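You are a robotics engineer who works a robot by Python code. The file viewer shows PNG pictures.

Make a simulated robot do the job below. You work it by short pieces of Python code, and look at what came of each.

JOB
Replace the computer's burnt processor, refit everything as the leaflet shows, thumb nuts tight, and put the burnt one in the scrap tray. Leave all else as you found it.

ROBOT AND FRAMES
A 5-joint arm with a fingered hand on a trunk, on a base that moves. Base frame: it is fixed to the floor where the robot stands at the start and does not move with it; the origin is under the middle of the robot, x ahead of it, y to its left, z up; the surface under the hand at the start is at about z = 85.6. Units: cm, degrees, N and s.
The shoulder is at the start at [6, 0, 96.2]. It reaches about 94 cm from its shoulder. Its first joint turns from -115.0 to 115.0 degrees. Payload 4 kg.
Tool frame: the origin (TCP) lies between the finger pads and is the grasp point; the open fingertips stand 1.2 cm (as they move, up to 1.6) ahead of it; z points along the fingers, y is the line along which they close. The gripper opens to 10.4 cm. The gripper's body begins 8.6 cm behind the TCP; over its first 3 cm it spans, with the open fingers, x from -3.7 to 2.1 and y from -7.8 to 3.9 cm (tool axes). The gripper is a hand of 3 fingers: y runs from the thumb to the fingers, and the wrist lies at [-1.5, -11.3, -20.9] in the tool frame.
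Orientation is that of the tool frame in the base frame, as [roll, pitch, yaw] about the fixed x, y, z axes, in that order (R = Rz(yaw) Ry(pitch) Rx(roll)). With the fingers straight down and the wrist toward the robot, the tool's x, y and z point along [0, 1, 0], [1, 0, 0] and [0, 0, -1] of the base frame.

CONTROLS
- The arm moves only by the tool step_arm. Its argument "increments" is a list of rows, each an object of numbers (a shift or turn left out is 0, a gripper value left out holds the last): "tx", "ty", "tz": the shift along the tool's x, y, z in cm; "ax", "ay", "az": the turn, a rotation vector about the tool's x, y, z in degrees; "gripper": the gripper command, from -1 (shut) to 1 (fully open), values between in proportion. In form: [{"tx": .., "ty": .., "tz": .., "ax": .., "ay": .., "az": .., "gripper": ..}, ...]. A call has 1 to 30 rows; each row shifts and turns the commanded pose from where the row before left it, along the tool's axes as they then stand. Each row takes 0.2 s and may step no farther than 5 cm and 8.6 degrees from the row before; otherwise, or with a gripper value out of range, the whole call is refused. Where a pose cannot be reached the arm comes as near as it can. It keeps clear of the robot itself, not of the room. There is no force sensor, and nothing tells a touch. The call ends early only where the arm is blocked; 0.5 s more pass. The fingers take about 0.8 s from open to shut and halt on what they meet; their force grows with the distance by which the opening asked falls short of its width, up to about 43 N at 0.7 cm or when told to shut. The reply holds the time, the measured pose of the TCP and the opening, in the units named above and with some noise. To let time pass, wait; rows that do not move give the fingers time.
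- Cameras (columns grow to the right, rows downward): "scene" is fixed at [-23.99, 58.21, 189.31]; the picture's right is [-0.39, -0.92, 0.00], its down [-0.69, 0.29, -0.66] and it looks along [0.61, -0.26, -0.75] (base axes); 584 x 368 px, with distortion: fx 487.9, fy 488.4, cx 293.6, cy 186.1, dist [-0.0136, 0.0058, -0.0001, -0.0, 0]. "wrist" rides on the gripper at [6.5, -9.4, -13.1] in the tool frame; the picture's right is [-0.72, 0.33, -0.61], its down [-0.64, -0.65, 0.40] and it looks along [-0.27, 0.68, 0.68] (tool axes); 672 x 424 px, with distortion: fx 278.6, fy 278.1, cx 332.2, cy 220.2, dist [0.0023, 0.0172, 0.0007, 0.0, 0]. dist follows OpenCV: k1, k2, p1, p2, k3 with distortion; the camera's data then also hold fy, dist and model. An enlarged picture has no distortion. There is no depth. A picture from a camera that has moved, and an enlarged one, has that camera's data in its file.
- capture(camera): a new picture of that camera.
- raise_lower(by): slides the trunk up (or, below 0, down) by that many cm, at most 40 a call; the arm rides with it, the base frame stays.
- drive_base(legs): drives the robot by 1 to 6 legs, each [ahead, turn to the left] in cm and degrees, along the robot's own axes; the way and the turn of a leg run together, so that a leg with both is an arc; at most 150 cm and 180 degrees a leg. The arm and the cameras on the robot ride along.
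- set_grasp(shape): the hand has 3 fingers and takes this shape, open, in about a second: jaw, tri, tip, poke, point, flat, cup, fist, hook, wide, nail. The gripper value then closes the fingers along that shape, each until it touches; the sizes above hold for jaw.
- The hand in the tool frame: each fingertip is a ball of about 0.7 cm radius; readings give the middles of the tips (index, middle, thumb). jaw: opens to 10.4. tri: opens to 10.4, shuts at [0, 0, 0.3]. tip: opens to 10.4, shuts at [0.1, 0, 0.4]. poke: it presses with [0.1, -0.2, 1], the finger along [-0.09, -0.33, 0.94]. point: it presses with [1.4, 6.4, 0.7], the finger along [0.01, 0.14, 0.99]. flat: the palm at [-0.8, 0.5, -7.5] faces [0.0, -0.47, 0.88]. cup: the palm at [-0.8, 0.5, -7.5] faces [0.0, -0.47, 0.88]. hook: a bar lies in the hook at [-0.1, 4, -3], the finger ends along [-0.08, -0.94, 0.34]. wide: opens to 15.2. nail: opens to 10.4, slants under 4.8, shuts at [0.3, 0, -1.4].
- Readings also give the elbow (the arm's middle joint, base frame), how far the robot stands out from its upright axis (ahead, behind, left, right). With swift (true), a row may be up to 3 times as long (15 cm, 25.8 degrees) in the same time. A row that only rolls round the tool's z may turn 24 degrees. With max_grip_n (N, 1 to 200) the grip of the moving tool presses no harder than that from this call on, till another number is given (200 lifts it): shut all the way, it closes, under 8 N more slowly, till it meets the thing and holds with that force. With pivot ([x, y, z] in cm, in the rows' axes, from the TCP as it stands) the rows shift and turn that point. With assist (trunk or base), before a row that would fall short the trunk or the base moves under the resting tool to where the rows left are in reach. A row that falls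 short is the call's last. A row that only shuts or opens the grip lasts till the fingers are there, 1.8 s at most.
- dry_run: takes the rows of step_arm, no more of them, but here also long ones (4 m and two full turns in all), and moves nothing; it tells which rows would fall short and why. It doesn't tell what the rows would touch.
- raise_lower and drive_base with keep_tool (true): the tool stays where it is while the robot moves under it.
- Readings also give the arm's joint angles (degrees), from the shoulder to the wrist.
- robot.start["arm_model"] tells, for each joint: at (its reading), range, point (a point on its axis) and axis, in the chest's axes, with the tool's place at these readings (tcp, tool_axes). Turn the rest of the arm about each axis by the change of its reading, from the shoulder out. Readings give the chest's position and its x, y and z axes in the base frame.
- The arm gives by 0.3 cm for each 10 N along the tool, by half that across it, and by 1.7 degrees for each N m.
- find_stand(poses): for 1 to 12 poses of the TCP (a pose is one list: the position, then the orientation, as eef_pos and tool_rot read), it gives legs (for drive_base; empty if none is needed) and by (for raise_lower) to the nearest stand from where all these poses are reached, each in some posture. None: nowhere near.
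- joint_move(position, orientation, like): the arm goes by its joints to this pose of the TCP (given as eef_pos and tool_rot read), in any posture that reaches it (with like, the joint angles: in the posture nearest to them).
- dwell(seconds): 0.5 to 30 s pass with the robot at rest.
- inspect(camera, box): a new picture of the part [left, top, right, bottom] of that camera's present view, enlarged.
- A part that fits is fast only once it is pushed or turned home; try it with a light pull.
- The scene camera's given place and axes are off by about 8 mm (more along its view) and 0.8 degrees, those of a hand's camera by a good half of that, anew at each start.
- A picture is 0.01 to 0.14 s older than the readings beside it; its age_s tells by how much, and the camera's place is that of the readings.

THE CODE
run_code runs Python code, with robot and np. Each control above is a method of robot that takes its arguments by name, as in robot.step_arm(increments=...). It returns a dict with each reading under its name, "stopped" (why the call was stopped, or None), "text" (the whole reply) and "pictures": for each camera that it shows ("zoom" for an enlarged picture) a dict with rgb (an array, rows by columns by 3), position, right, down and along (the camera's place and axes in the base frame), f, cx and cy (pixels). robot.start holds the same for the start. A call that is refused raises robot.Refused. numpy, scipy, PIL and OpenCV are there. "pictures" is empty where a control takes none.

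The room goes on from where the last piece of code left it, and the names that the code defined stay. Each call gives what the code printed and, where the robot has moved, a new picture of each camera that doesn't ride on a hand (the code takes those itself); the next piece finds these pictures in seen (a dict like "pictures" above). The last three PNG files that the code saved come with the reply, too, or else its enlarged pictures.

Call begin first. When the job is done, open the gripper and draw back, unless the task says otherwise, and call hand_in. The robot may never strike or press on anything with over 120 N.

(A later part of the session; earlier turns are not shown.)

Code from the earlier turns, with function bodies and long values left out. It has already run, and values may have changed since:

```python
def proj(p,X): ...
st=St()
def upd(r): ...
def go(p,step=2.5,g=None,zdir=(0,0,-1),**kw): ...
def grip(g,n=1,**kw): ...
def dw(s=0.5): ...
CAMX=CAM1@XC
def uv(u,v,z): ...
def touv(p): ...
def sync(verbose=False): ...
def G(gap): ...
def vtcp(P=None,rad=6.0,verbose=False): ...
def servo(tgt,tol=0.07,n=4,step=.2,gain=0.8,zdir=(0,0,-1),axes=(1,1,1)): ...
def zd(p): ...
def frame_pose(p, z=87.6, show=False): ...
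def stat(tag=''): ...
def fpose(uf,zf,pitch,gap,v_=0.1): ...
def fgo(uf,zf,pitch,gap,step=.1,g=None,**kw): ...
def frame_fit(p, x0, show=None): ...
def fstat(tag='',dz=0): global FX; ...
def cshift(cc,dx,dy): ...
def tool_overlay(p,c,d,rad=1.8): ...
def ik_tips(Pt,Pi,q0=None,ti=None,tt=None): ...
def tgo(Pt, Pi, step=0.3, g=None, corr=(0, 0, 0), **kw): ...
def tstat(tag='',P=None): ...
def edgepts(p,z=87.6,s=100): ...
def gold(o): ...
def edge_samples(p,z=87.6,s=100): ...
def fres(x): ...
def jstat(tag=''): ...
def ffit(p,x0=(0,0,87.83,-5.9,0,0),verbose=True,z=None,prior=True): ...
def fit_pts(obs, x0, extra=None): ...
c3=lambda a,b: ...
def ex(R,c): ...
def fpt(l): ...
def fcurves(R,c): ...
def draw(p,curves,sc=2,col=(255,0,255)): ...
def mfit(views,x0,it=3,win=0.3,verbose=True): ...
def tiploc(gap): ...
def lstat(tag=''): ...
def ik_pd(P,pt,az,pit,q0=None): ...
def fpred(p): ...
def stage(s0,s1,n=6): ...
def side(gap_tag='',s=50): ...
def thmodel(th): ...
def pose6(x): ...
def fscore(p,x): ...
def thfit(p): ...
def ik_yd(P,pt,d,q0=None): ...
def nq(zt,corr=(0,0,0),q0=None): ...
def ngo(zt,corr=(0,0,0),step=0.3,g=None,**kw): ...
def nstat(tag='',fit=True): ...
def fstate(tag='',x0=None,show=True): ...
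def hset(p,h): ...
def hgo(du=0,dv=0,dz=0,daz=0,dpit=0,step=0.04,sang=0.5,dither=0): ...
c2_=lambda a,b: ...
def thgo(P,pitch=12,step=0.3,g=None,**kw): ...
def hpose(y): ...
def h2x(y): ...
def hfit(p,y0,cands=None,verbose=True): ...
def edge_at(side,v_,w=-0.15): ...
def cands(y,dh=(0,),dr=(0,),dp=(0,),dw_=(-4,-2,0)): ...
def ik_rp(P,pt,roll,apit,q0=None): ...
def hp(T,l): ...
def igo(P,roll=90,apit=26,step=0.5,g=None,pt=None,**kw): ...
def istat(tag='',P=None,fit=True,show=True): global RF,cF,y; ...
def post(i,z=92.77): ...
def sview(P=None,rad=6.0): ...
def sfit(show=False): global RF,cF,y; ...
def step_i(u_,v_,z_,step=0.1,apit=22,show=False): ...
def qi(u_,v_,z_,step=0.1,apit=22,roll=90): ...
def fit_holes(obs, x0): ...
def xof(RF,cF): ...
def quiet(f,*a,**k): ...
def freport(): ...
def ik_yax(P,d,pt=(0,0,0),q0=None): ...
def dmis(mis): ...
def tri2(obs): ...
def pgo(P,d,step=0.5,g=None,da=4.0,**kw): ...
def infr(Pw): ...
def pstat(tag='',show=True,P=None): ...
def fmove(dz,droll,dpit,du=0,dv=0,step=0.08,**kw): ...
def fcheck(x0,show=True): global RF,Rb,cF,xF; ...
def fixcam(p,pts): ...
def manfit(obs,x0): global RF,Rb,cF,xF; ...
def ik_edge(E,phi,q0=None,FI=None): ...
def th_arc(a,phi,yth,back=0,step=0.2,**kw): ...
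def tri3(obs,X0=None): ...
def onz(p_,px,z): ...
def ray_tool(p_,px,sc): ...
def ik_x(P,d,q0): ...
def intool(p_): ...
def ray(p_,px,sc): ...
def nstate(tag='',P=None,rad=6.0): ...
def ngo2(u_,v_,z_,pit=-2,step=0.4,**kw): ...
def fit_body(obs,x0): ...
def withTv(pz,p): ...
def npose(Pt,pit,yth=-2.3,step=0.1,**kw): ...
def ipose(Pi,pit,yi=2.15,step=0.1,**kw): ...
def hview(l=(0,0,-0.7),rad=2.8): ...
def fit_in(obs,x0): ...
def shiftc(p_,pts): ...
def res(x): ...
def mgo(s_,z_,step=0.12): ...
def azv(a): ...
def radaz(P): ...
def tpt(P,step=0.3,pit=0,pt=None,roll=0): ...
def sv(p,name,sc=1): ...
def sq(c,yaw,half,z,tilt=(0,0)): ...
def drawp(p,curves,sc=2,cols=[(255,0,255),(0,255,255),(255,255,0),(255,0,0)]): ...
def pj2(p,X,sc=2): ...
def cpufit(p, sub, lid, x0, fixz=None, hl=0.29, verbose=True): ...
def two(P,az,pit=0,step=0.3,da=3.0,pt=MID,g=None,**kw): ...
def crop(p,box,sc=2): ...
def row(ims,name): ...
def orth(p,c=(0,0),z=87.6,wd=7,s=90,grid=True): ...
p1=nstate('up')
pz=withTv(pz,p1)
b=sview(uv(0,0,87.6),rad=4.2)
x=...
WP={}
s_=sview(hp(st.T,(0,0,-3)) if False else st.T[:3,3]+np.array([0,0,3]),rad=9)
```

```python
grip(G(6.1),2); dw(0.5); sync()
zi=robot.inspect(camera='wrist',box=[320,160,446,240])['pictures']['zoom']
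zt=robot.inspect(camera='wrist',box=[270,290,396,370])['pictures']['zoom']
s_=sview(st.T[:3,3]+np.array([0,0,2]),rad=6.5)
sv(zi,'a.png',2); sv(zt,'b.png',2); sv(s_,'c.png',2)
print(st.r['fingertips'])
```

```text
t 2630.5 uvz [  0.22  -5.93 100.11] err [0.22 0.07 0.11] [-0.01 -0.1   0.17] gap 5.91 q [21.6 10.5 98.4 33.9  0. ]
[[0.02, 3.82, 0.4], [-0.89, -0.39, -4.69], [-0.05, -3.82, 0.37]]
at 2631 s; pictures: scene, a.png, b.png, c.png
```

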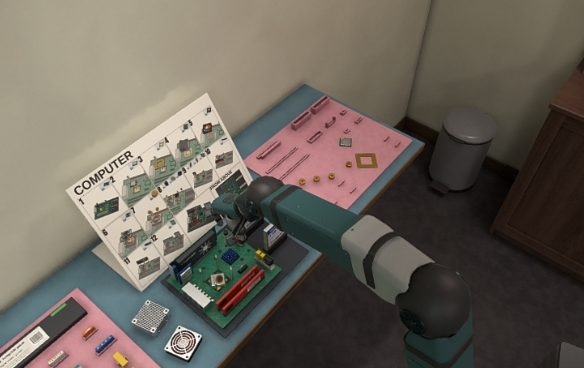

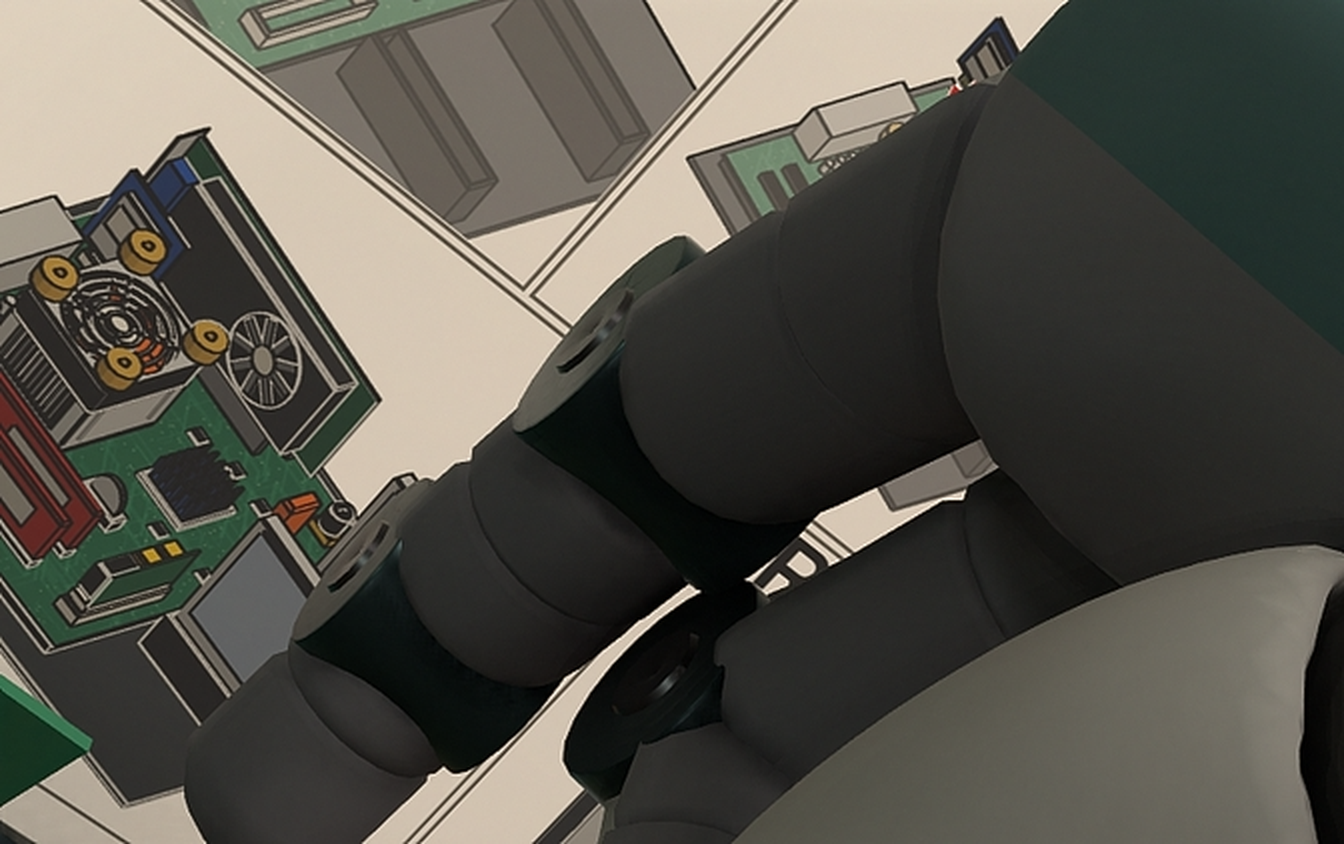

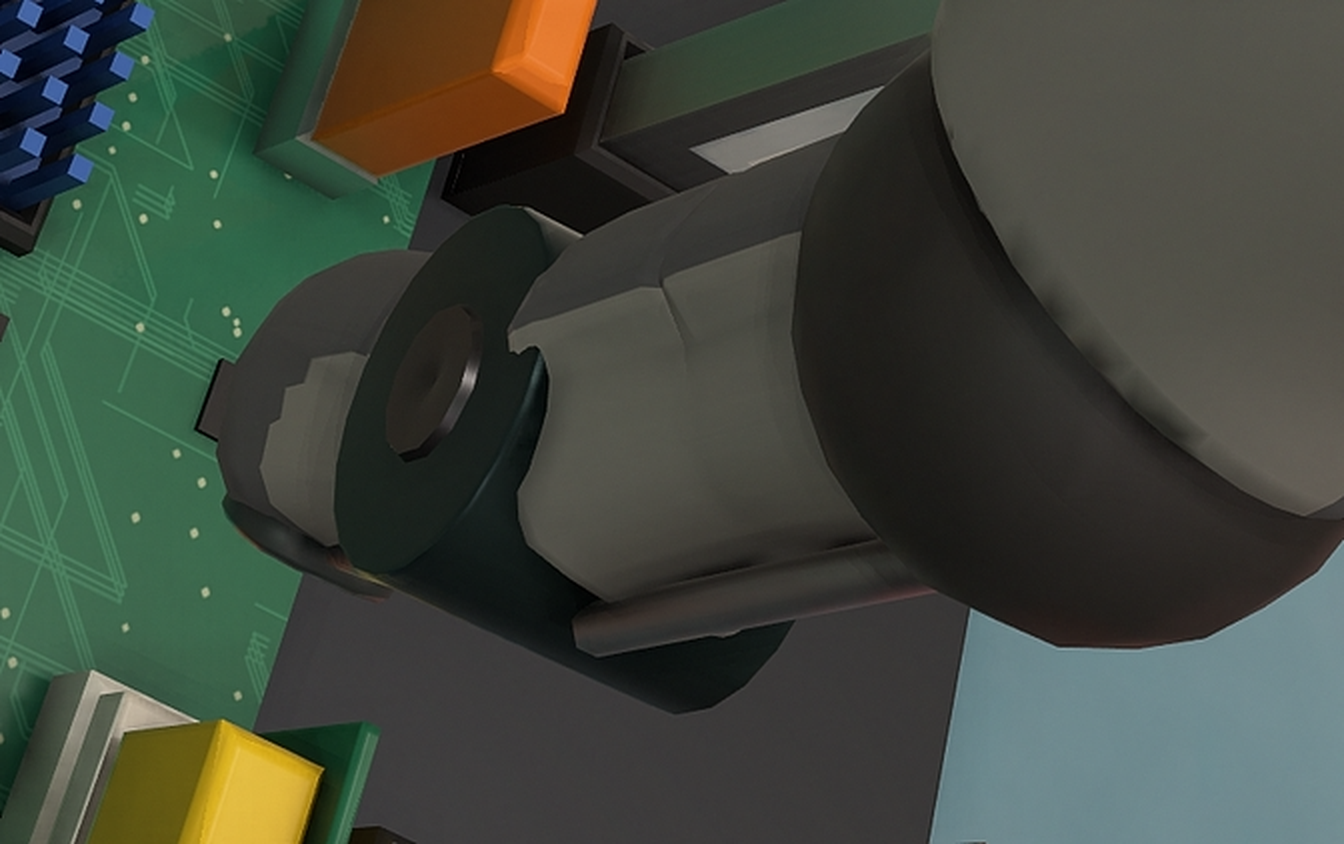

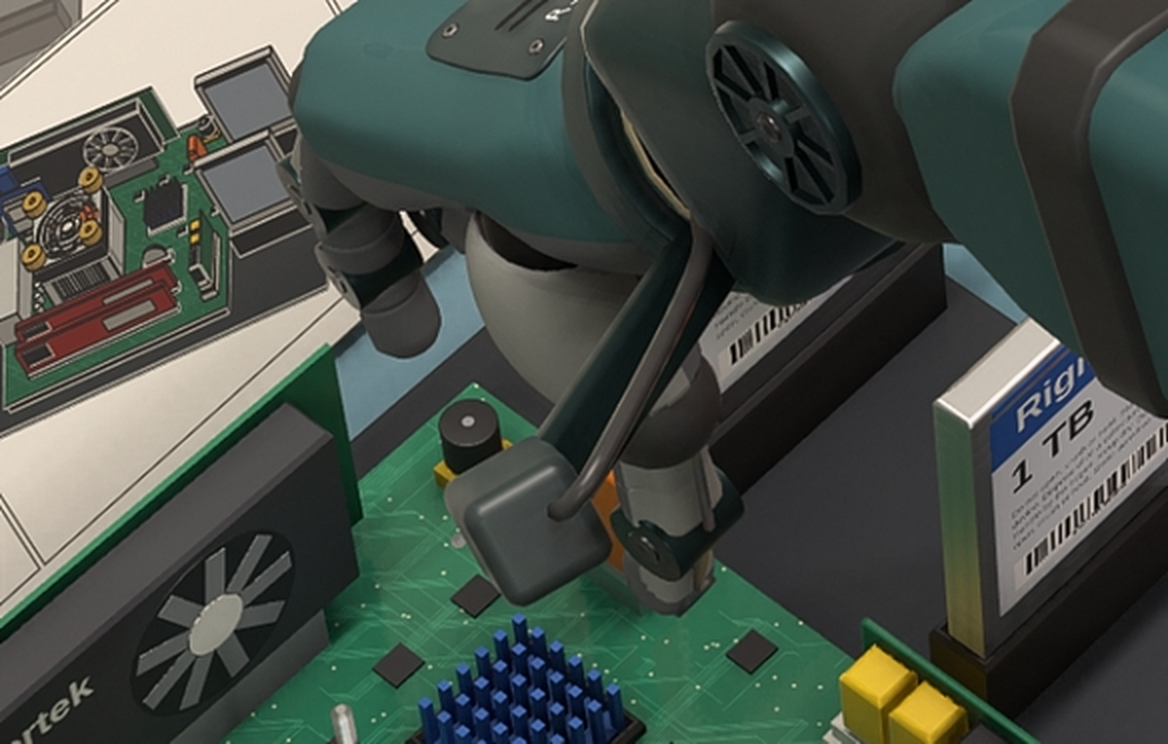

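```python
def ray2(p,px,sc=2):
    x=((px[0]+0.5)/sc-0.5-p['cx'])/p['f']; y=((px[1]+0.5)/sc-0.5-p['cy'])/p['f']
    d=np.array(p['along'])+x*np.array(p['right'])+y*np.array(p['down'])
    return np.array(p['position'],float),d/np.linalg.norm(d)
def totool(p):
    R=st.T[:3,:3]; q=dict(p)
    q['position']=R.T@(np.array(p['position'])-st.T[:3,3])
    for k in('right','down','along'): q[k]=R.T@np.array(p[k])
    return q
zi_,zt_=totool(zi),totool(zt)
print(zi_['position'],CAMX if not callable(CAMX) else '')
for nm,p,px,xs in [('thumb IP',zt_,(432,380),(0.9,1.05,1.2)),('idx DIP',zi_,(358,553),(1.0,1.2,1.4,1.6)),('idx PIP',zi_,(594,328),(1.5,1.7,1.9,2.1)),('idx tip',zi_,(300,765),(0,0.1))]:
    o,d=ray2(p,px)
    print(nm,[np.round(o+d*(x-o[0])/d[0],2).tolist() for x in xs])
```

```text
[  6.42  -9.3  -13.15] [[ -0.72  -0.64  -0.26   6.74]
 [  0.33  -0.66   0.68  -9.73]
 [ -0.6    0.4    0.69 -13.54]
 [  0.     0.     0.     1.  ]]
thumb IP [[0.9, -4.32, -2.47], [1.05, -4.46, -2.76], [1.2, -4.59, -3.05]]
idx DIP [[1.0, 3.63, -2.1], [1.2, 3.15, -2.51], [1.4, 2.67, -2.91], [1.6, 2.2, -3.32]]
idx PIP [[1.5, 3.3, -4.66], [1.7, 2.79, -5.0], [1.9, 2.28, -5.35], [2.1, 1.77, -5.69]]
idx tip [[0.0, 3.54, -0.52], [0.1, 3.34, -0.71]]
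at 2631 s; pictures: none, as the robot has not moved
```

```python
zi_,zt_=intool(zi),intool(zt)
print(zi['cx'],zi['cy'],zi['f'],zi_['position'],zi_['along'],totool(zi)['along'])
for nm,p,px,xs in [('thumb IP',zt_,(432,380),(0.9,1.05,1.2)),('idx DIP',zi_,(358,553),(0.8,1.0,1.2,1.4)),('idx PIP',zi_,(594,328),(1.1,1.3,1.5,1.7)),('idx tip',zi_,(300,765),(-0.1,0,0.1))]:
    o,d=ray2(p,px)
    print(nm,[np.round(o+d*(x-o[0])/d[0],2).tolist() for x in xs])
print(pj2(zi_,np.array([0,3.7,0.4])),pj2(zt_,np.array([0,-3.8,0.33])))
```

```text
68.2 317.7 1468.6 [  6.74  -9.73 -13.54] [-0.26  0.68  0.69] [-0.27  0.68  0.68]
thumb IP [[0.9, -4.53, -1.95], [1.05, -4.66, -2.25], [1.2, -4.8, -2.55]]
idx DIP [[0.8, 4.48, -1.04], [1.0, 4.0, -1.46], [1.2, 3.53, -1.88], [1.4, 3.05, -2.3]]
idx PIP [[1.1, 4.75, -3.48], [1.3, 4.24, -3.83], [1.5, 3.73, -4.19], [1.7, 3.21, -4.55]]
idx tip [[-0.1, 3.96, 0.33], [0.0, 3.76, 0.13], [0.1, 3.56, -0.08]]
[[272.07 785.82]] [[373.7 406.3]]
at 2631 s; pictures: none, as the robot has not moved
```

```python
grip(G(5.3),2); dw(0.5)
print(st.r['fingertips'],st.r['finger_gap'])
TH5=(-0.02,-3.37,0.32)
two((-2.95,-0.3,98),5,pit=3,step=2.0,pt=TH5)
two((-2.95,-0.3,93.5),5,pit=3,step=1.5,pt=TH5)
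sync()
two((-2.95,-0.3,90.5),5,pit=3,step=0.5,pt=TH5)
p0=nstate('mid')
two((-2.95,-0.3,88.5),5,pit=3,step=0.3,pt=TH5)
p1=nstate('above')
sv(p1,'a.png',2)
sv(sview(uv(0,0,88.5),rad=5),'b.png',2)
```

```text
t 2631.9 uvz [  0.22  -5.93 100.11] err [0.23 0.08 0.11] [-0.03 -0.12  0.14] gap 5.3 q [21.6 10.5 98.4 33.9  0. ]
[[-0.05, 3.29, 0.43], [-0.89, -0.39, -4.69], [-0.04, -3.41, 0.31]] 5.25
t 2633.9 uvz [ 0.38 -0.17 98.32] err [-0.01 -0.2  -0.17] [-0.2  -0.21  0.15] gap 5.25 q [ 15.1  10.  102.9  26.7  -6.5]
t 2635.0 uvz [ 0.38 -0.   93.71] err [ 0.   -0.03 -0.28] [ 0.   -0.19  0.15] gap 5.25 q [ 15.   12.6 107.2  19.9  -6.3]
t 2636.7 uvz [ 0.41  0.02 90.9 ] err [ 0.02 -0.01 -0.09] [-0.1  -0.2   0.25] gap 5.25 q [ 15.   14.9 109.3  15.5  -6.3]
mid tcp [ 0.44  0.03 90.87] err [ 0.06 -0.01 -0.12] idx [3.74, 0.25, 90.62] th [-2.93, -0.35, 90.38] | loc [[-0.05, 3.29, 0.43], [-0.89, -0.39, -4.69], [-0.04, -3.41, 0.31]] gap 5.25 nlm 7
t 2638.6 uvz [ 0.44 -0.01 88.96] err [ 0.05 -0.04 -0.03] [-0.1  -0.2   0.25] gap 5.25 q [ 15.   16.5 110.8  12.4  -6.3]
above tcp [ 0.37  0.02 88.92] err [-0.02 -0.01 -0.07] idx [3.67, 0.25, 88.68] th [-3.0, -0.35, 88.43] | loc [[-0.05, 3.29, 0.43], [-0.89, -0.39, -4.69], [-0.04, -3.41, 0.31]] gap 5.25 nlm 6
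at 2639 s; pictures: scene, a.png, b.png
```

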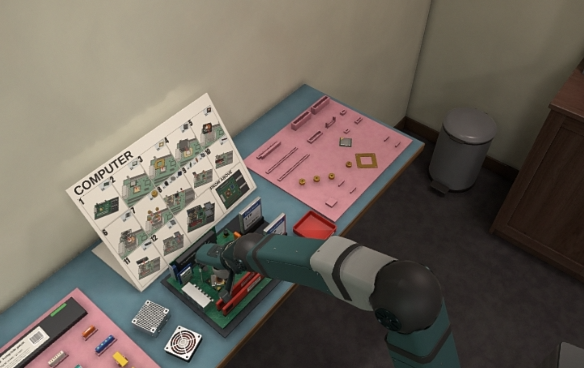

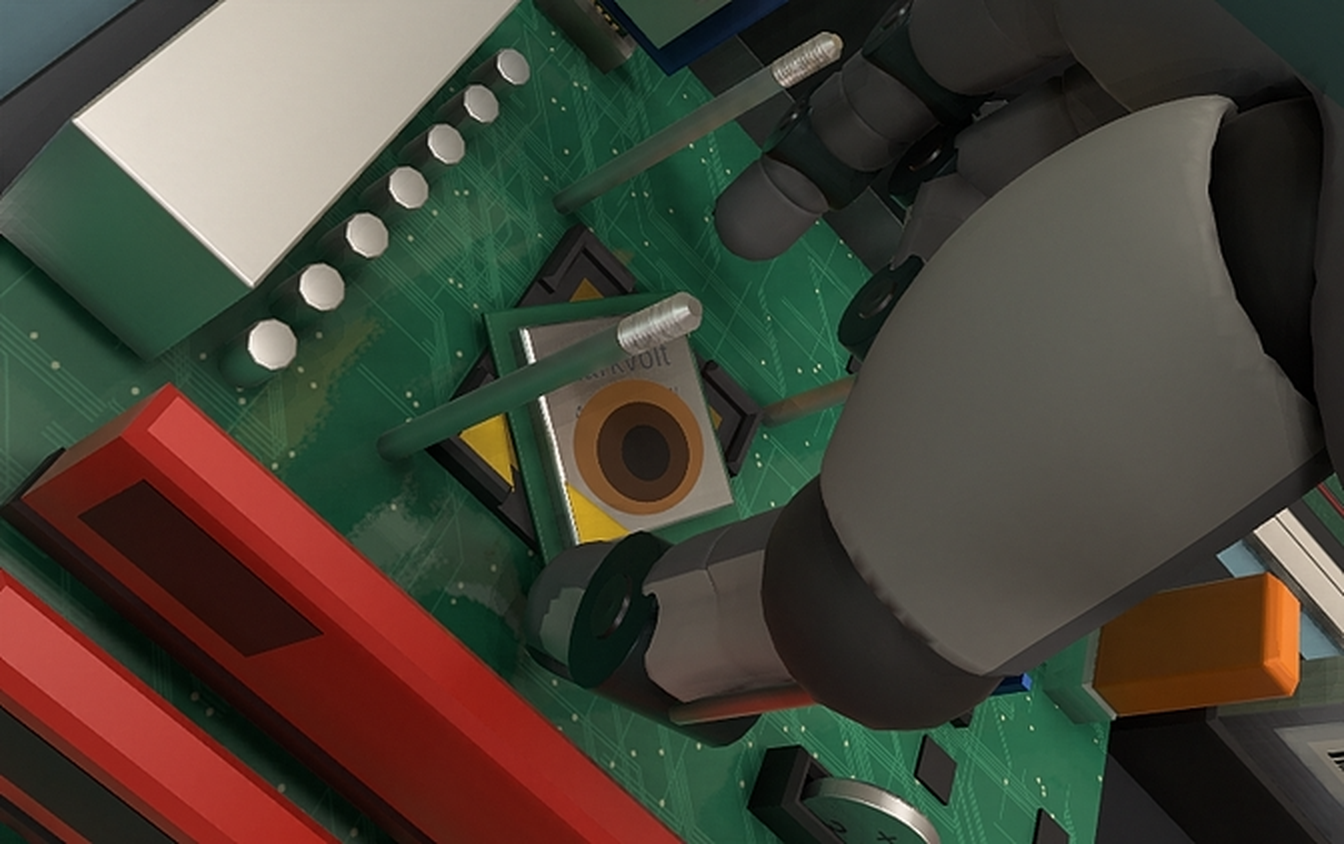

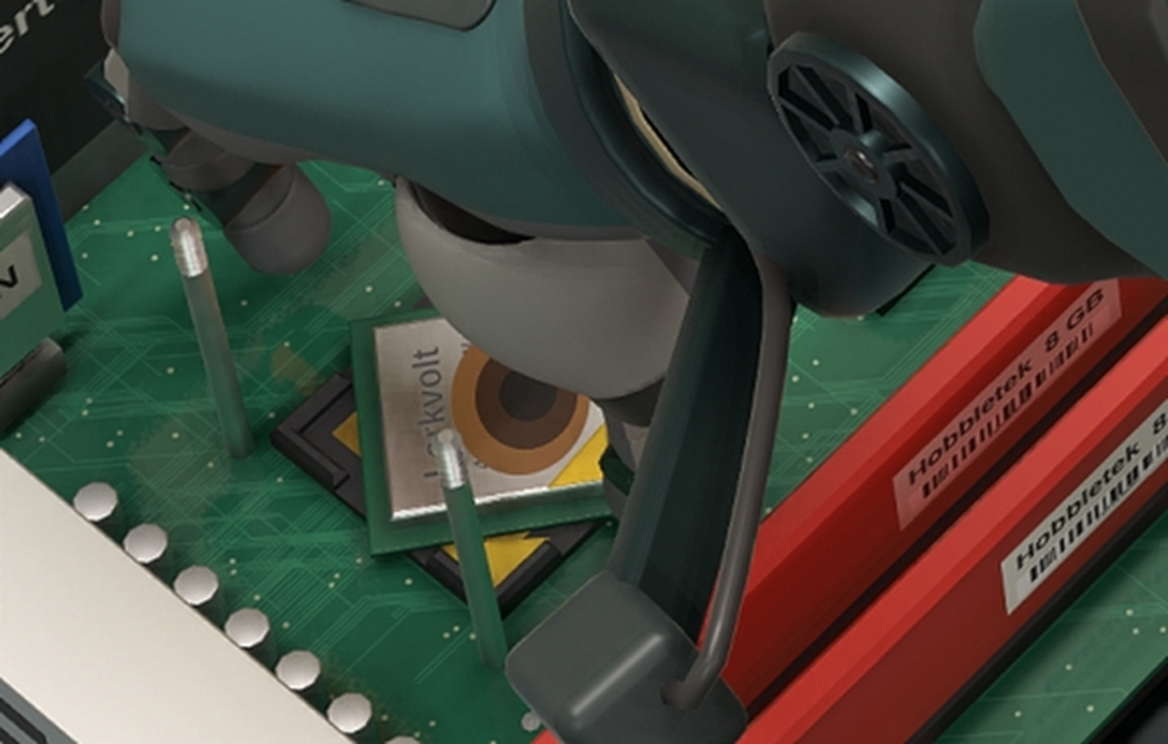

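```python
ps=[]
for z in (88.1,87.97,87.88):
    two((-2.92,-0.28,z),5,pit=3,step=0.1,pt=TH5)
    ps.append(nstate(str(z)))
row([crop(p,(200,90,420,330),2.4) for p in ps],'a.png')
```

```text
t 2639.7 uvz [ 0.49  0.02 88.57] err [ 0.07 -0.03 -0.02] [-0.11 -0.2   0.25] gap 5.25 q [ 14.9  16.9 110.8  12.   -6.3]
88.1 tcp [ 0.42  0.05 88.59] err [0.01 0.   0.  ] idx [3.73, 0.28, 88.35] th [-2.94, -0.32, 88.11] | loc [[-0.05, 3.29, 0.43], [-0.89, -0.39, -4.69], [-0.04, -3.41, 0.31]] gap 5.25 nlm 7
t 2640.2 uvz [ 0.52  0.12 88.43] err [ 0.11  0.07 -0.03] [-0.11 -0.2   0.25] gap 5.25 q [ 14.9  17.  110.9  11.8  -6.3]
87.97 tcp [ 0.46  0.04 88.42] err [ 0.04 -0.01 -0.05] idx [3.76, 0.26, 88.17] th [-2.91, -0.32, 87.93] | loc [[-0.05, 3.29, 0.43], [-0.89, -0.39, -4.69], [-0.04, -3.41, 0.31]] gap 5.25 nlm 8
t 2640.7 uvz [ 0.57 -0.15 88.33] err [ 0.15 -0.2  -0.04] [-0.12 -0.2   0.15] gap 5.25 q [ 15.1  17.1 110.9  11.7  -6.4]
87.88 tcp [ 0.43 -0.07 88.36] err [ 0.02 -0.13 -0.01] idx [3.74, 0.15, 88.11] th [-3.1, -0.41, 87.9] | loc [[-0.05, 3.29, 0.43], [-0.89, -0.39, -4.69], [0.01, -3.57, 0.27]] gap 5.25 nlm 7
at 2641 s; pictures: scene, a.png
```

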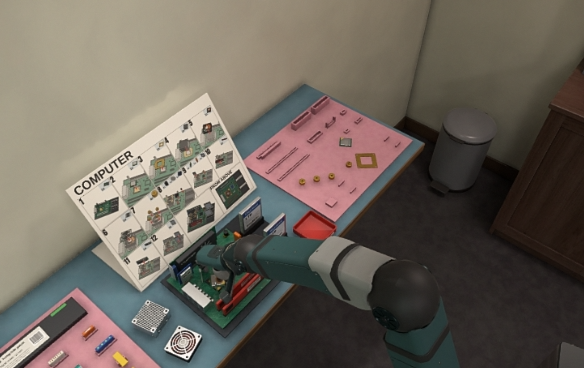

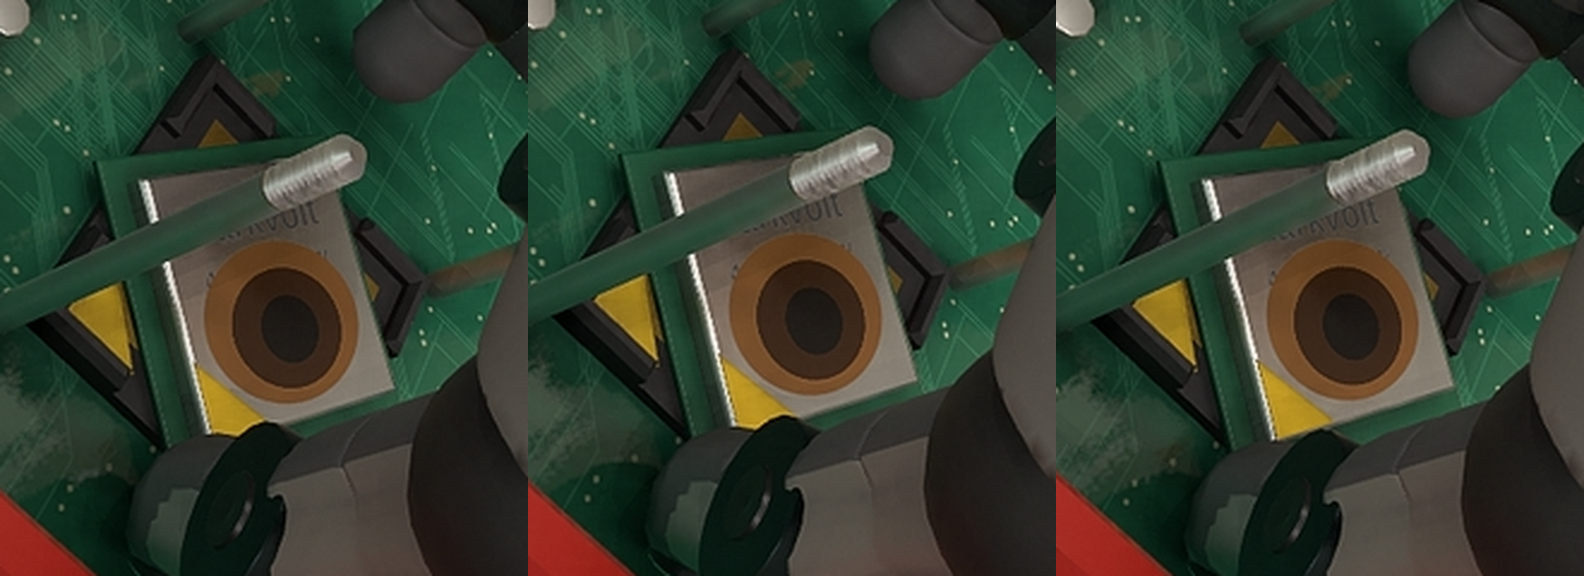

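```python
two((-2.92,-0.28,88.3),5,pit=3,step=0.2,pt=TH5)
two((-2.75,-0.22,88.3),5,pit=3,step=0.2,pt=TH5)
ps=[nstate('up')]
for z in (88.0,87.85):
    two((-2.75,-0.22,z),5,pit=3,step=0.1,pt=TH5)
    ps.append(nstate(str(z)))
row([orth(p,z=87.37,s=75) for p in ps],'a.png')
```

```text
t 2641.6 uvz [ 0.5  -0.1  88.71] err [ 0.09 -0.15 -0.08] [-0.11 -0.2   0.15] gap 5.25 q [ 15.1  16.8 110.8  12.1  -6.4]
t 2642.1 uvz [ 0.63  0.11 88.73] err [ 0.05 -0.   -0.06] [-0.16 -0.21  0.24] gap 5.25 q [ 14.9  17.  110.4  12.3  -6.3]
up tcp [ 0.62  0.05 88.7 ] err [ 0.04 -0.07 -0.1 ] idx [3.92, 0.27, 88.45] th [-2.91, -0.29, 88.23] | loc [[-0.05, 3.29, 0.43], [-0.89, -0.39, -4.69], [0.01, -3.57, 0.27]] gap 5.25 nlm 6
t 2643.0 uvz [ 0.56  0.2  88.65] err [-0.02  0.09  0.16] [-0.05 -0.2   0.24] gap 5.25 q [ 14.9  17.  110.6  12.1  -6.2]
88.0 tcp [ 0.52  0.12 88.59] err [-0.06  0.01  0.1 ] idx [3.82, 0.35, 88.35] th [-3.01, -0.21, 88.12] | loc [[-0.05, 3.29, 0.43], [-0.89, -0.39, -4.69], [0.01, -3.57, 0.27]] gap 5.25 nlm 6
t 2643.6 uvz [ 0.49  0.08 88.48] err [-0.09 -0.03  0.14] [-0.05 -0.2   0.24] gap 5.25 q [ 14.8  17.2 110.6  11.9  -6.2]
87.85 tcp [ 0.54  0.15 88.47] err [-0.04  0.03  0.12] idx [3.84, 0.36, 88.22] th [-2.99, -0.18, 88.0] | loc [[-0.05, 3.29, 0.43], [-0.89, -0.39, -4.69], [0.01, -3.57, 0.27]] gap 5.25 nlm 6
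at 2644 s; pictures: scene, a.png
```

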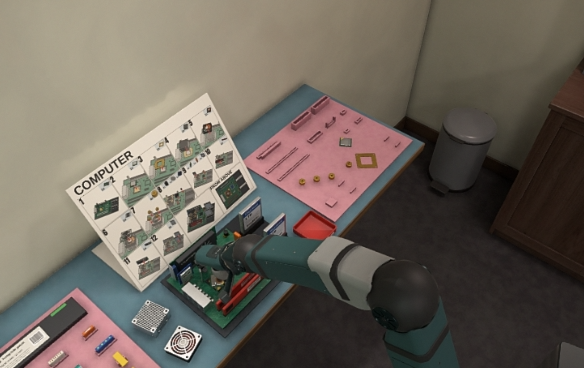

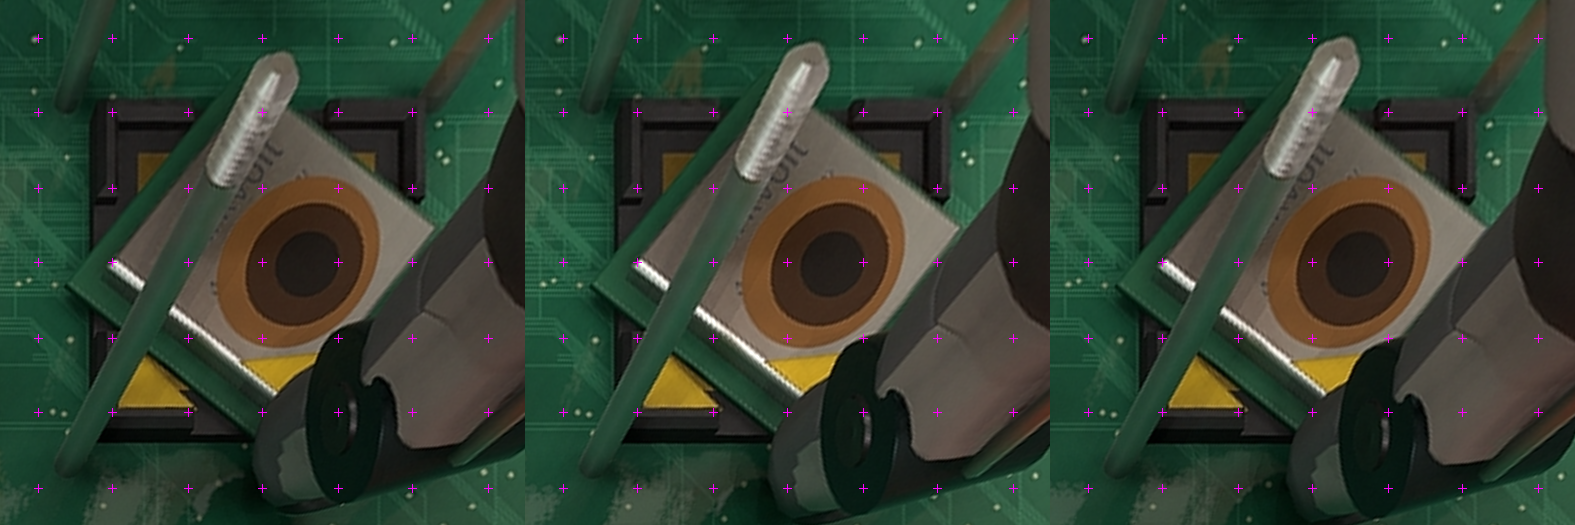

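```python
ps=[]
for u_,z in ((-2.85,87.85),(-2.95,87.82),(-3.05,87.78)):
    two((u_,-0.25,z),5,pit=3,step=0.05,pt=TH5)
    ps.append(nstate(str(u_)))
row([orth(p,z=87.37,s=75) for p in ps],'a.png')
```

```text
t 2644.6 uvz [ 0.38  0.11 88.29] err [-0.1   0.03 -0.05] [-0.03 -0.2   0.24] gap 5.25 q [ 14.9  17.1 110.9  11.8  -6.3]
-2.85 tcp [ 0.45  0.05 88.35] err [-0.03 -0.03  0.01] idx [3.75, 0.27, 88.1] th [-3.08, -0.28, 87.89] | loc [[-0.05, 3.29, 0.43], [-0.89, -0.39, -4.69], [0.01, -3.57, 0.27]] gap 5.25 nlm 7
t 2645.2 uvz [ 0.39  0.12 88.29] err [ 0.01  0.04 -0.02] [-0.34 -0.12  0.34] gap 5.25 q [ 14.9  17.1 110.9  11.8  -6.3]
-2.95 tcp [ 0.45  0.06 88.34] err [ 0.07 -0.03  0.03] idx [3.75, 0.28, 88.09] th [-3.09, -0.27, 87.88] | loc [[-0.05, 3.29, 0.43], [-0.89, -0.39, -4.69], [0.01, -3.57, 0.27]] gap 5.25 nlm 7
t 2645.9 uvz [ 0.28  0.   88.37] err [ 0.   -0.08  0.1 ] [-0.35 -0.12  0.24] gap 5.24 q [ 15.   17.1 111.   11.7  -6.3]
-3.05 tcp [ 0.38  0.02 88.35] err [ 0.09 -0.07  0.07] idx [3.68, 0.24, 88.1] th [-2.96, -0.32, 87.82] | loc [[-0.05, 3.29, 0.43], [-0.89, -0.39, -4.69], [-0.01, -3.38, 0.35]] gap 5.24 nlm 7
at 2646 s; pictures: scene, a.png
```

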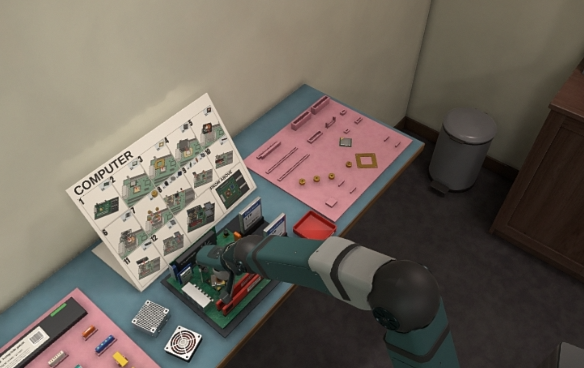

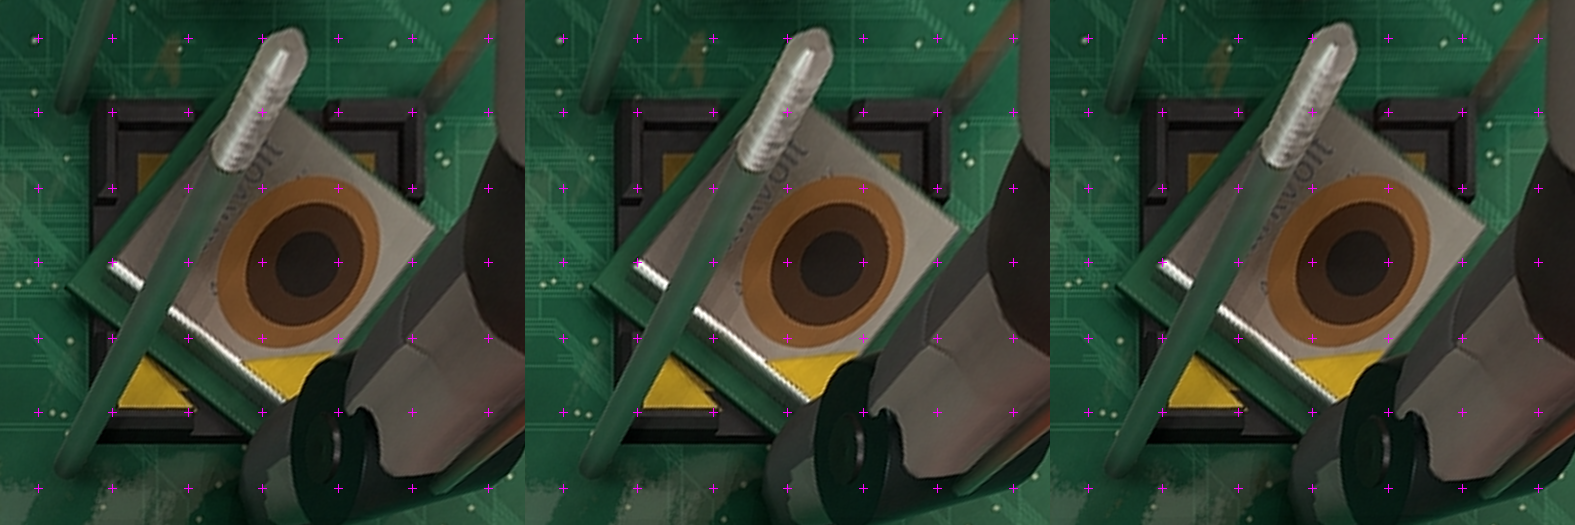

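```python
two((-3.0,-0.28,88.45),5,pit=3,step=0.25,pt=TH5)
two((-2.62,-0.3,88.45),5,pit=3,step=0.25,pt=TH5)
sync()
two((-2.62,-0.3,87.95),5,pit=3,step=0.12,pt=TH5)
ps=[nstate('down')]
two((-2.95,-0.33,87.80),5,pit=3,step=0.06,pt=TH5)
ps.append(nstate('back'))
two((-3.2,-0.33,87.70),5,pit=3,step=0.06,pt=TH5)
ps.append(nstate('back2'))
row([orth(p,z=87.37,s=75) for p in ps],'a.png')
```

```text
t 2646.8 uvz [ 0.36 -0.   88.91] err [ 0.03 -0.05 -0.03] [-0.32 -0.12  0.14] gap 5.27 q [ 15.   16.7 110.5  12.5  -6.3]
t 2647.5 uvz [ 0.9   0.08 88.85] err [ 0.19  0.05 -0.09] [-0.31 -0.12  0.14] gap 5.27 q [ 15.   17.2 109.8  12.8  -6.3]
t 2649.0 uvz [ 0.8   0.11 88.34] err [ 0.09  0.08 -0.1 ] [-0.3  -0.12  0.14] gap 5.29 q [ 15.   17.7 110.   12.1  -6.4]
down tcp [ 0.85 -0.05 88.39] err [ 0.14 -0.08 -0.05] idx [4.16, 0.17, 88.14] th [-2.61, -0.34, 87.82] | loc [[-0.05, 3.29, 0.43], [-0.89, -0.39, -4.69], [0.05, -3.5, 0.38]] gap 5.29 nlm 7
t 2650.7 uvz [ 0.45  0.09 88.31] err [0.07 0.08 0.02] [-0.29 -0.12  0.24] gap 5.22 q [ 14.9  17.  111.1  11.7  -6.3]
back tcp [ 0.33  0.04 88.33] err [-0.05  0.04  0.03] idx [3.63, 0.26, 88.08] th [-3.13, -0.25, 87.76] | loc [[-0.05, 3.29, 0.43], [-0.89, -0.39, -4.69], [0.05, -3.5, 0.38]] gap 5.22 nlm 7
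t 2652.0 uvz [ 0.12  0.09 88.41] err [-0.01  0.08  0.22] [-0.28 -0.12  0.14] gap 5.25 q [ 15.   16.7 111.4  11.7  -6.3]
back2 tcp [ 0.15 -0.02 88.38] err [ 0.01 -0.03  0.19] idx [3.45, 0.2, 88.13] th [-3.16, -0.32, 88.0] | loc [[-0.05, 3.29, 0.43], [-0.89, -0.39, -4.69], [0.02, -3.33, 0.2]] gap 5.25 nlm 7
at 2652 s; pictures: scene, a.png
```

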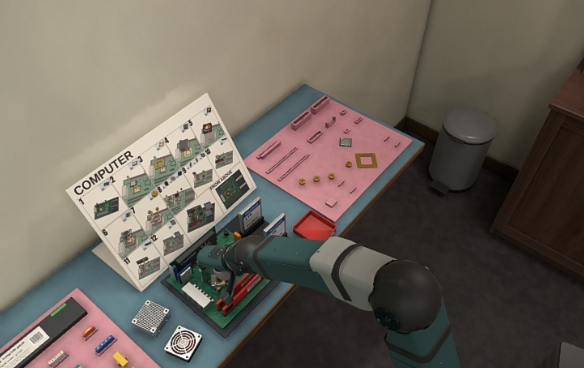

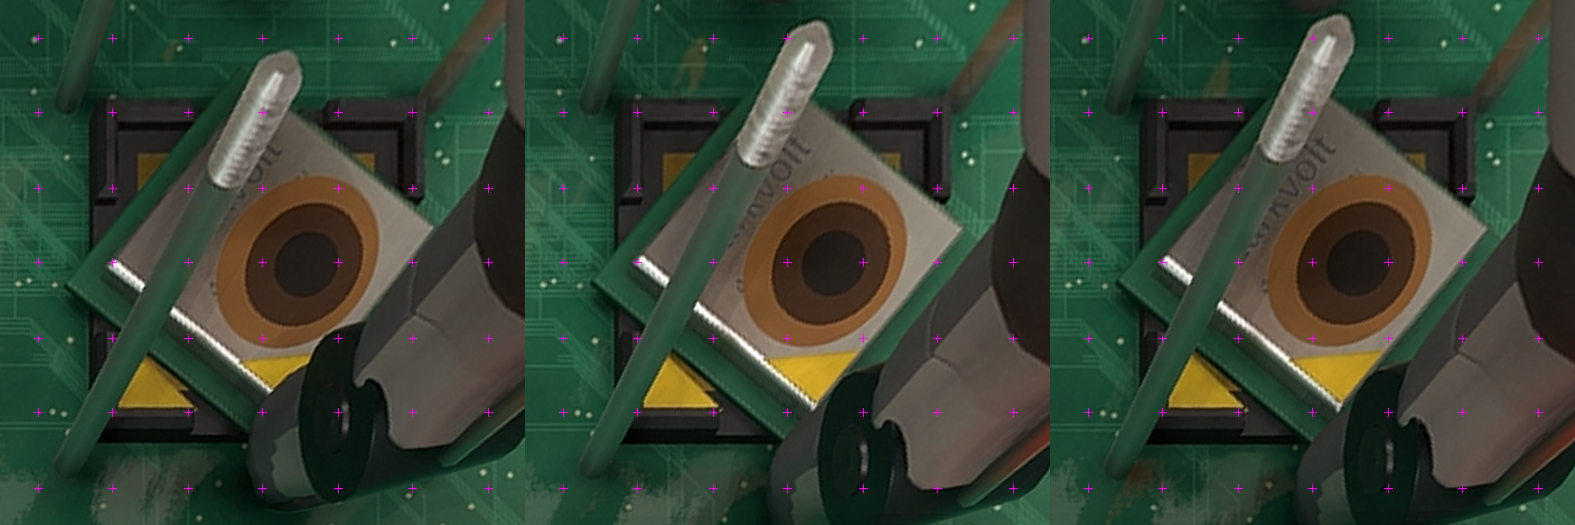

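```python
two((-2.9,-0.3,89.3),5,pit=3,step=0.3,pt=TH5)
two((-2.0,-0.2,89.6),5,pit=3,step=0.4,pt=TH5)
grip(G(1.0),3); dw(0.5); sync()
print(st.r['fingertips'])
two((0,0.05,89.0),7,pit=2,step=0.4)
p0=nstate('pre')
two((0,0.05,88.3),7,pit=2,step=0.15)
p1=nstate('touch')
two((0,0.05,88.3),-1,pit=2,step=0.15,da=1.5)
p2=nstate('turn')
two((0,0.05,89.3),-1,pit=2,step=0.25)
p3=nstate('up')
row([orth(p,z=87.37,s=75) for p in (p0,p2,p3)],'a.png')
```

```text
t 2653.7 uvz [ 0.42  0.01 89.77] err [-0.01 -0.02 -0.02] [-0.09 -0.2   0.25] gap 5.23 q [ 14.9  15.8 110.2  13.7  -6.3]
t 2654.5 uvz [ 1.26  0.22 90.07] err [-0.07  0.09 -0.02] [-0.38 -0.13  0.24] gap 5.23 q [ 14.9  17.  108.1  14.7  -6.3]
t 2656.1 uvz [ 1.23  0.22 90.06] err [-0.1   0.08 -0.03] [-0.38 -0.13  0.24] gap 0.96 q [ 14.9  17.  108.1  14.6  -6.3]
[[0.11, 1.21, 0.31], [-0.89, -0.39, -4.69], [0.07, -1.34, 0.31]]
t 2657.9 uvz [ 0.07  0.   89.56] err [ 0.   -0.04  0.2 ] [-0.02 -0.09  0.12] gap 1.0 q [ 14.8  15.9 110.2  14.4  -8.3]
pre tcp [ 0.08  0.1  89.41] err [0.01 0.06 0.05] idx [1.28, 0.33, 89.14] th [-1.25, -0.02, 89.04] | loc [[0.11, 1.21, 0.31], [-0.89, -0.39, -4.69], [0.07, -1.34, 0.31]] gap 1.0 nlm 6
t 2659.3 uvz [ 0.17  0.12 88.84] err [0.1  0.08 0.18] [ 0.1  -0.18 -0.17] gap 1.04 q [ 14.7  16.5 110.5  13.5  -8.3]
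touch tcp [ 0.07  0.11 88.86] err [0.   0.07 0.21] idx [1.28, 0.34, 88.59] th [-1.25, -0.01, 88.5] | loc [[0.11, 1.21, 0.31], [-0.89, -0.39, -4.69], [0.07, -1.34, 0.31]] gap 1.04 nlm 6
t 2661.1 uvz [ 0.2   0.06 88.82] err [0.13 0.06 0.17] [ 0.05 -0.   -0.09] gap 1.07 q [ 15.4  16.5 110.6  13.9   1. ]
turn tcp [ 0.1   0.05 88.86] err [0.03 0.06 0.21] idx [1.32, 0.14, 88.59] th [-1.23, 0.15, 88.5] | loc [[0.11, 1.21, 0.31], [-0.89, -0.39, -4.69], [0.07, -1.34, 0.31]] gap 1.07 nlm 9
t 2662.5 uvz [ 0.04  0.03 89.79] err [-0.03  0.03  0.14] [ 0.03 -0.1   0.01] gap 0.89 q [ 15.4  15.6 110.2  15.2   1. ]
up tcp [ 0.05  0.03 89.76] err [-0.02  0.04  0.11] idx [1.27, 0.12, 89.5] th [-1.31, -0.02, 89.37] | loc [[0.11, 1.21, 0.31], [-0.89, -0.39, -4.69], [-0.08, -1.37, 0.34]] gap 0.89 nlm 9
at 2663 s; pictures: scene, a.png
```

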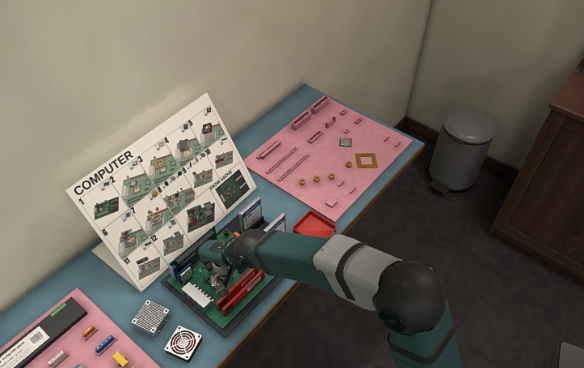

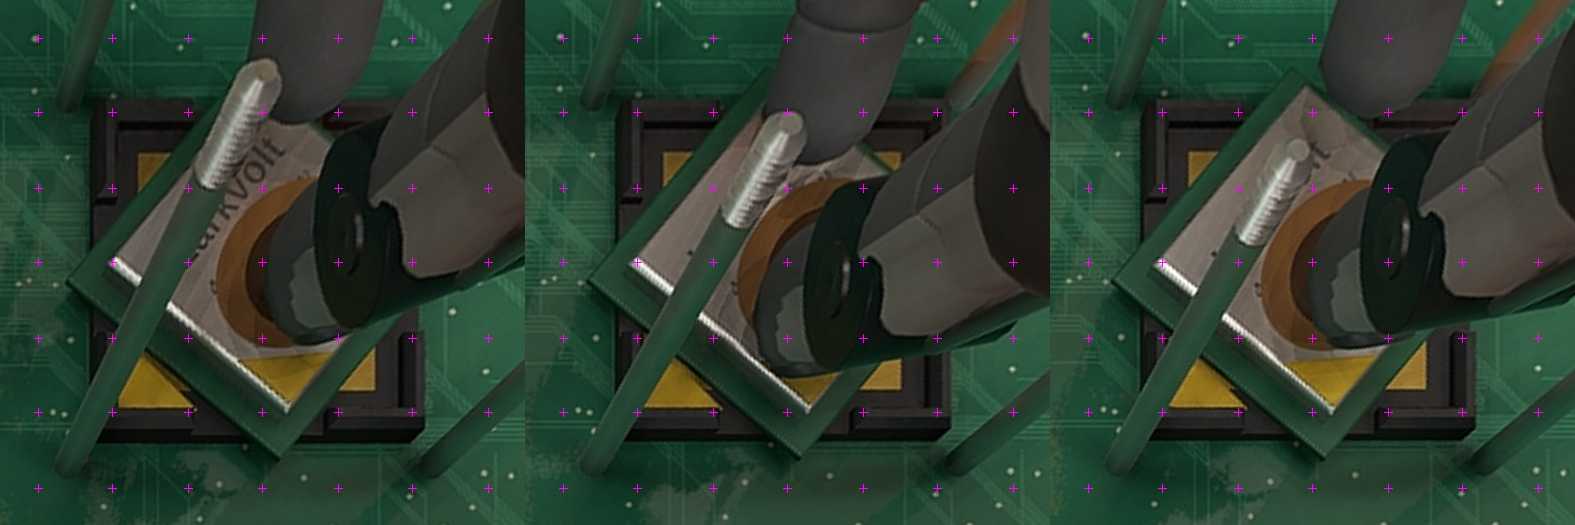

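```python
two((0,0.05,89.0),7,pit=-0.3,step=0.4)
two((0,0.05,88.22),7,pit=-0.3,step=0.15)
p1=nstate('touch')
two((0,0.05,88.22),-1,pit=-0.3,step=0.15,da=1.5)
p2=nstate('turn')
two((0,0.05,89.3),-1,pit=0,step=0.25)
p3=nstate('up')
row([orth(p,z=87.37,s=75) for p in (p1,p2,p3)],'a.png')
```

```text
t 2663.7 uvz [ 0.04  0.15 89.38] err [-0.05  0.11  0.03] [ 0.01  0.1  -0.01] gap 0.89 q [ 14.8  16.9 108.   18.3  -8.4]
t 2665.2 uvz [ 0.1   0.06 88.93] err [0.02 0.02 0.36] [ 0.12 -0.09 -0.09] gap 1.12 q [ 14.9  17.4 108.3  17.3  -8.3]
touch tcp [ 0.14 -0.03 88.82] err [ 0.06 -0.07  0.24] idx [1.28, 0.1, 88.39] th [-1.02, -0.19, 88.55] | loc [[0.03, 1.15, 0.42], [-0.89, -0.39, -4.69], [0.0, -1.17, 0.27]] gap 1.12 nlm 6
t 2667.1 uvz [ 0.05  0.08 88.85] err [-0.03  0.08  0.28] [-0.13 -0.2   0.13] gap 1.09 q [ 15.3  17.3 108.8  16.9   0.7]
turn tcp [ 0.02  0.09 88.86] err [-0.06  0.09  0.29] idx [1.17, 0.1, 88.44] th [-1.15, 0.1, 88.59] | loc [[0.03, 1.15, 0.42], [-0.89, -0.39, -4.69], [0.0, -1.17, 0.27]] gap 1.09 nlm 9
t 2668.6 uvz [ 0.12 -0.03 89.69] err [ 0.04 -0.03  0.04] [-0.09  0.4   0.13] gap 1.22 q [ 15.5  16.5 108.   18.7   0.6]
up tcp [ 0.07 -0.05 89.7 ] err [-0.01 -0.04  0.05] idx [1.22, 0.14, 89.29] th [-1.13, -0.02, 89.4] | loc [[0.2, 1.15, 0.41], [-0.89, -0.39, -4.69], [0.01, -1.2, 0.31]] gap 1.22 nlm 9
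at 2669 s; pictures: scene, a.png
```

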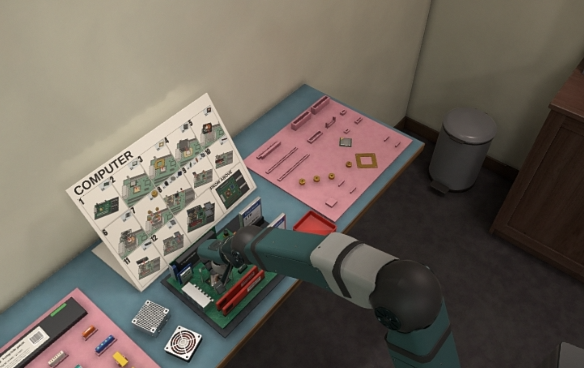

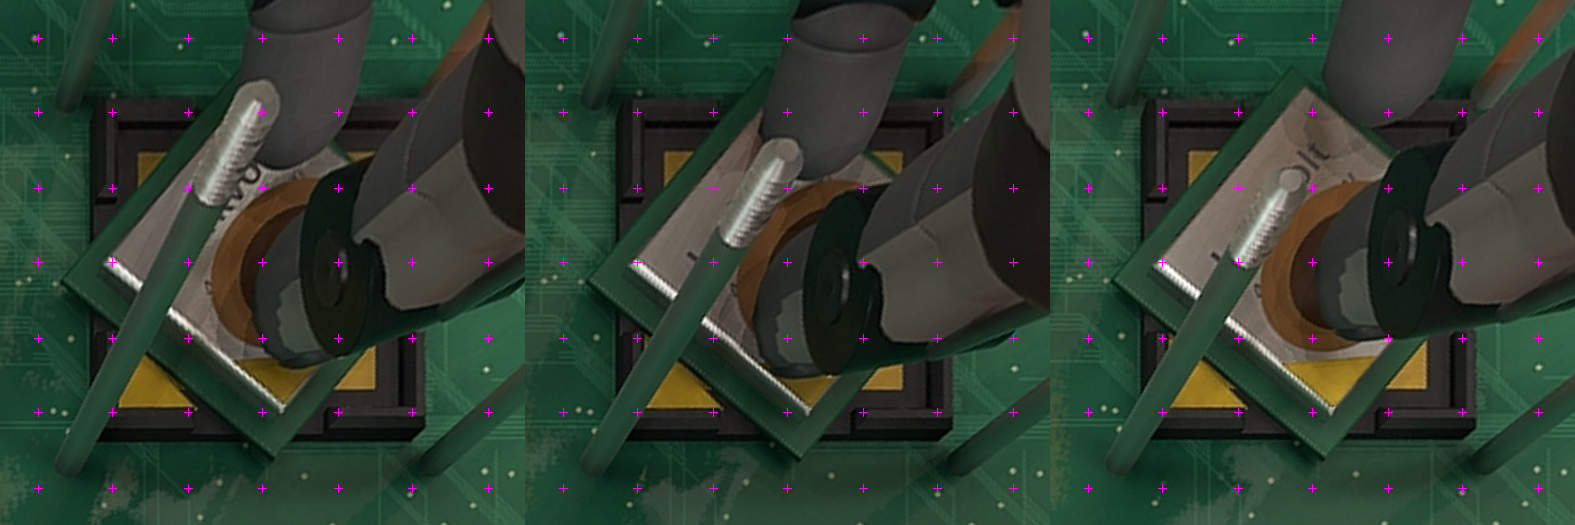

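```python
two((0.6,0.05,89.6),5,pit=3,step=0.4)
grip(G(5.3),3); dw(0.5); sync()
print(st.r['fingertips'])
two((-2.36,-0.3,88.7),5,pit=3,step=0.3,pt=TH5)
ps=[nstate('pre')]
two((-2.36,-0.3,88.2),5,pit=3,step=0.12,pt=TH5)
ps.append(nstate('88.2'))
two((-2.36,-0.3,88.03),5,pit=3,step=0.08,pt=TH5)
ps.append(nstate('88.03'))
row([orth(p,z=87.37,s=75) for p in ps],'a.png')
```

```text
t 2669.5 uvz [ 0.75 -0.13 89.85] err [ 0.09 -0.16 -0.11] [ 0.06 -0.19  0.05] gap 1.25 q [ 15.   16.1 109.4  14.   -6.1]
t 2670.8 uvz [ 0.74 -0.12 89.84] err [ 0.08 -0.15 -0.12] [ 0.06 -0.19  0.05] gap 5.16 q [ 15.   16.1 109.5  14.   -6. ]
[[-0.04, 3.37, 0.36], [-0.89, -0.39, -4.69], [0.03, -3.42, 0.26]]
t 2672.3 uvz [ 1.   -0.08 89.36] err [ 0.03 -0.12  0.17] [-0.06 -0.1  -0.06] gap 5.16 q [ 15.   17.  109.4  13.2  -6.1]
pre tcp [ 0.96 -0.03 89.25] err [-0.01 -0.06  0.06] idx [4.34, 0.2, 89.09] th [-2.43, -0.32, 88.8] | loc [[-0.04, 3.37, 0.36], [-0.89, -0.39, -4.69], [0.03, -3.42, 0.26]] gap 5.16 nlm 7
t 2673.6 uvz [ 1.01  0.09 88.87] err [0.04 0.06 0.18] [ 0.15 -0.18  0.05] gap 5.16 q [ 14.9  17.4 109.8  12.4  -6. ]
88.2 tcp [ 0.92  0.07 88.75] err [-0.05  0.04  0.06] idx [4.3, 0.3, 88.58] th [-2.47, -0.21, 88.3] | loc [[-0.04, 3.37, 0.36], [-0.89, -0.39, -4.69], [0.03, -3.42, 0.26]] gap 5.16 nlm 7
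t 2674.4 uvz [ 0.89  0.04 88.58] err [-0.08  0.01  0.06] [ 0.15 -0.18  0.05] gap 5.2 q [ 14.9  17.6 109.9  12.2  -6. ]
88.03 tcp [ 0.91  0.07 88.56] err [-0.06  0.04  0.04] idx [4.29, 0.31, 88.4] th [-2.55, -0.29, 88.09] | loc [[-0.04, 3.37, 0.36], [-0.89, -0.39, -4.69], [-0.04, -3.5, 0.28]] gap 5.2 nlm 8
at 2674 s; pictures: scene, a.png
```

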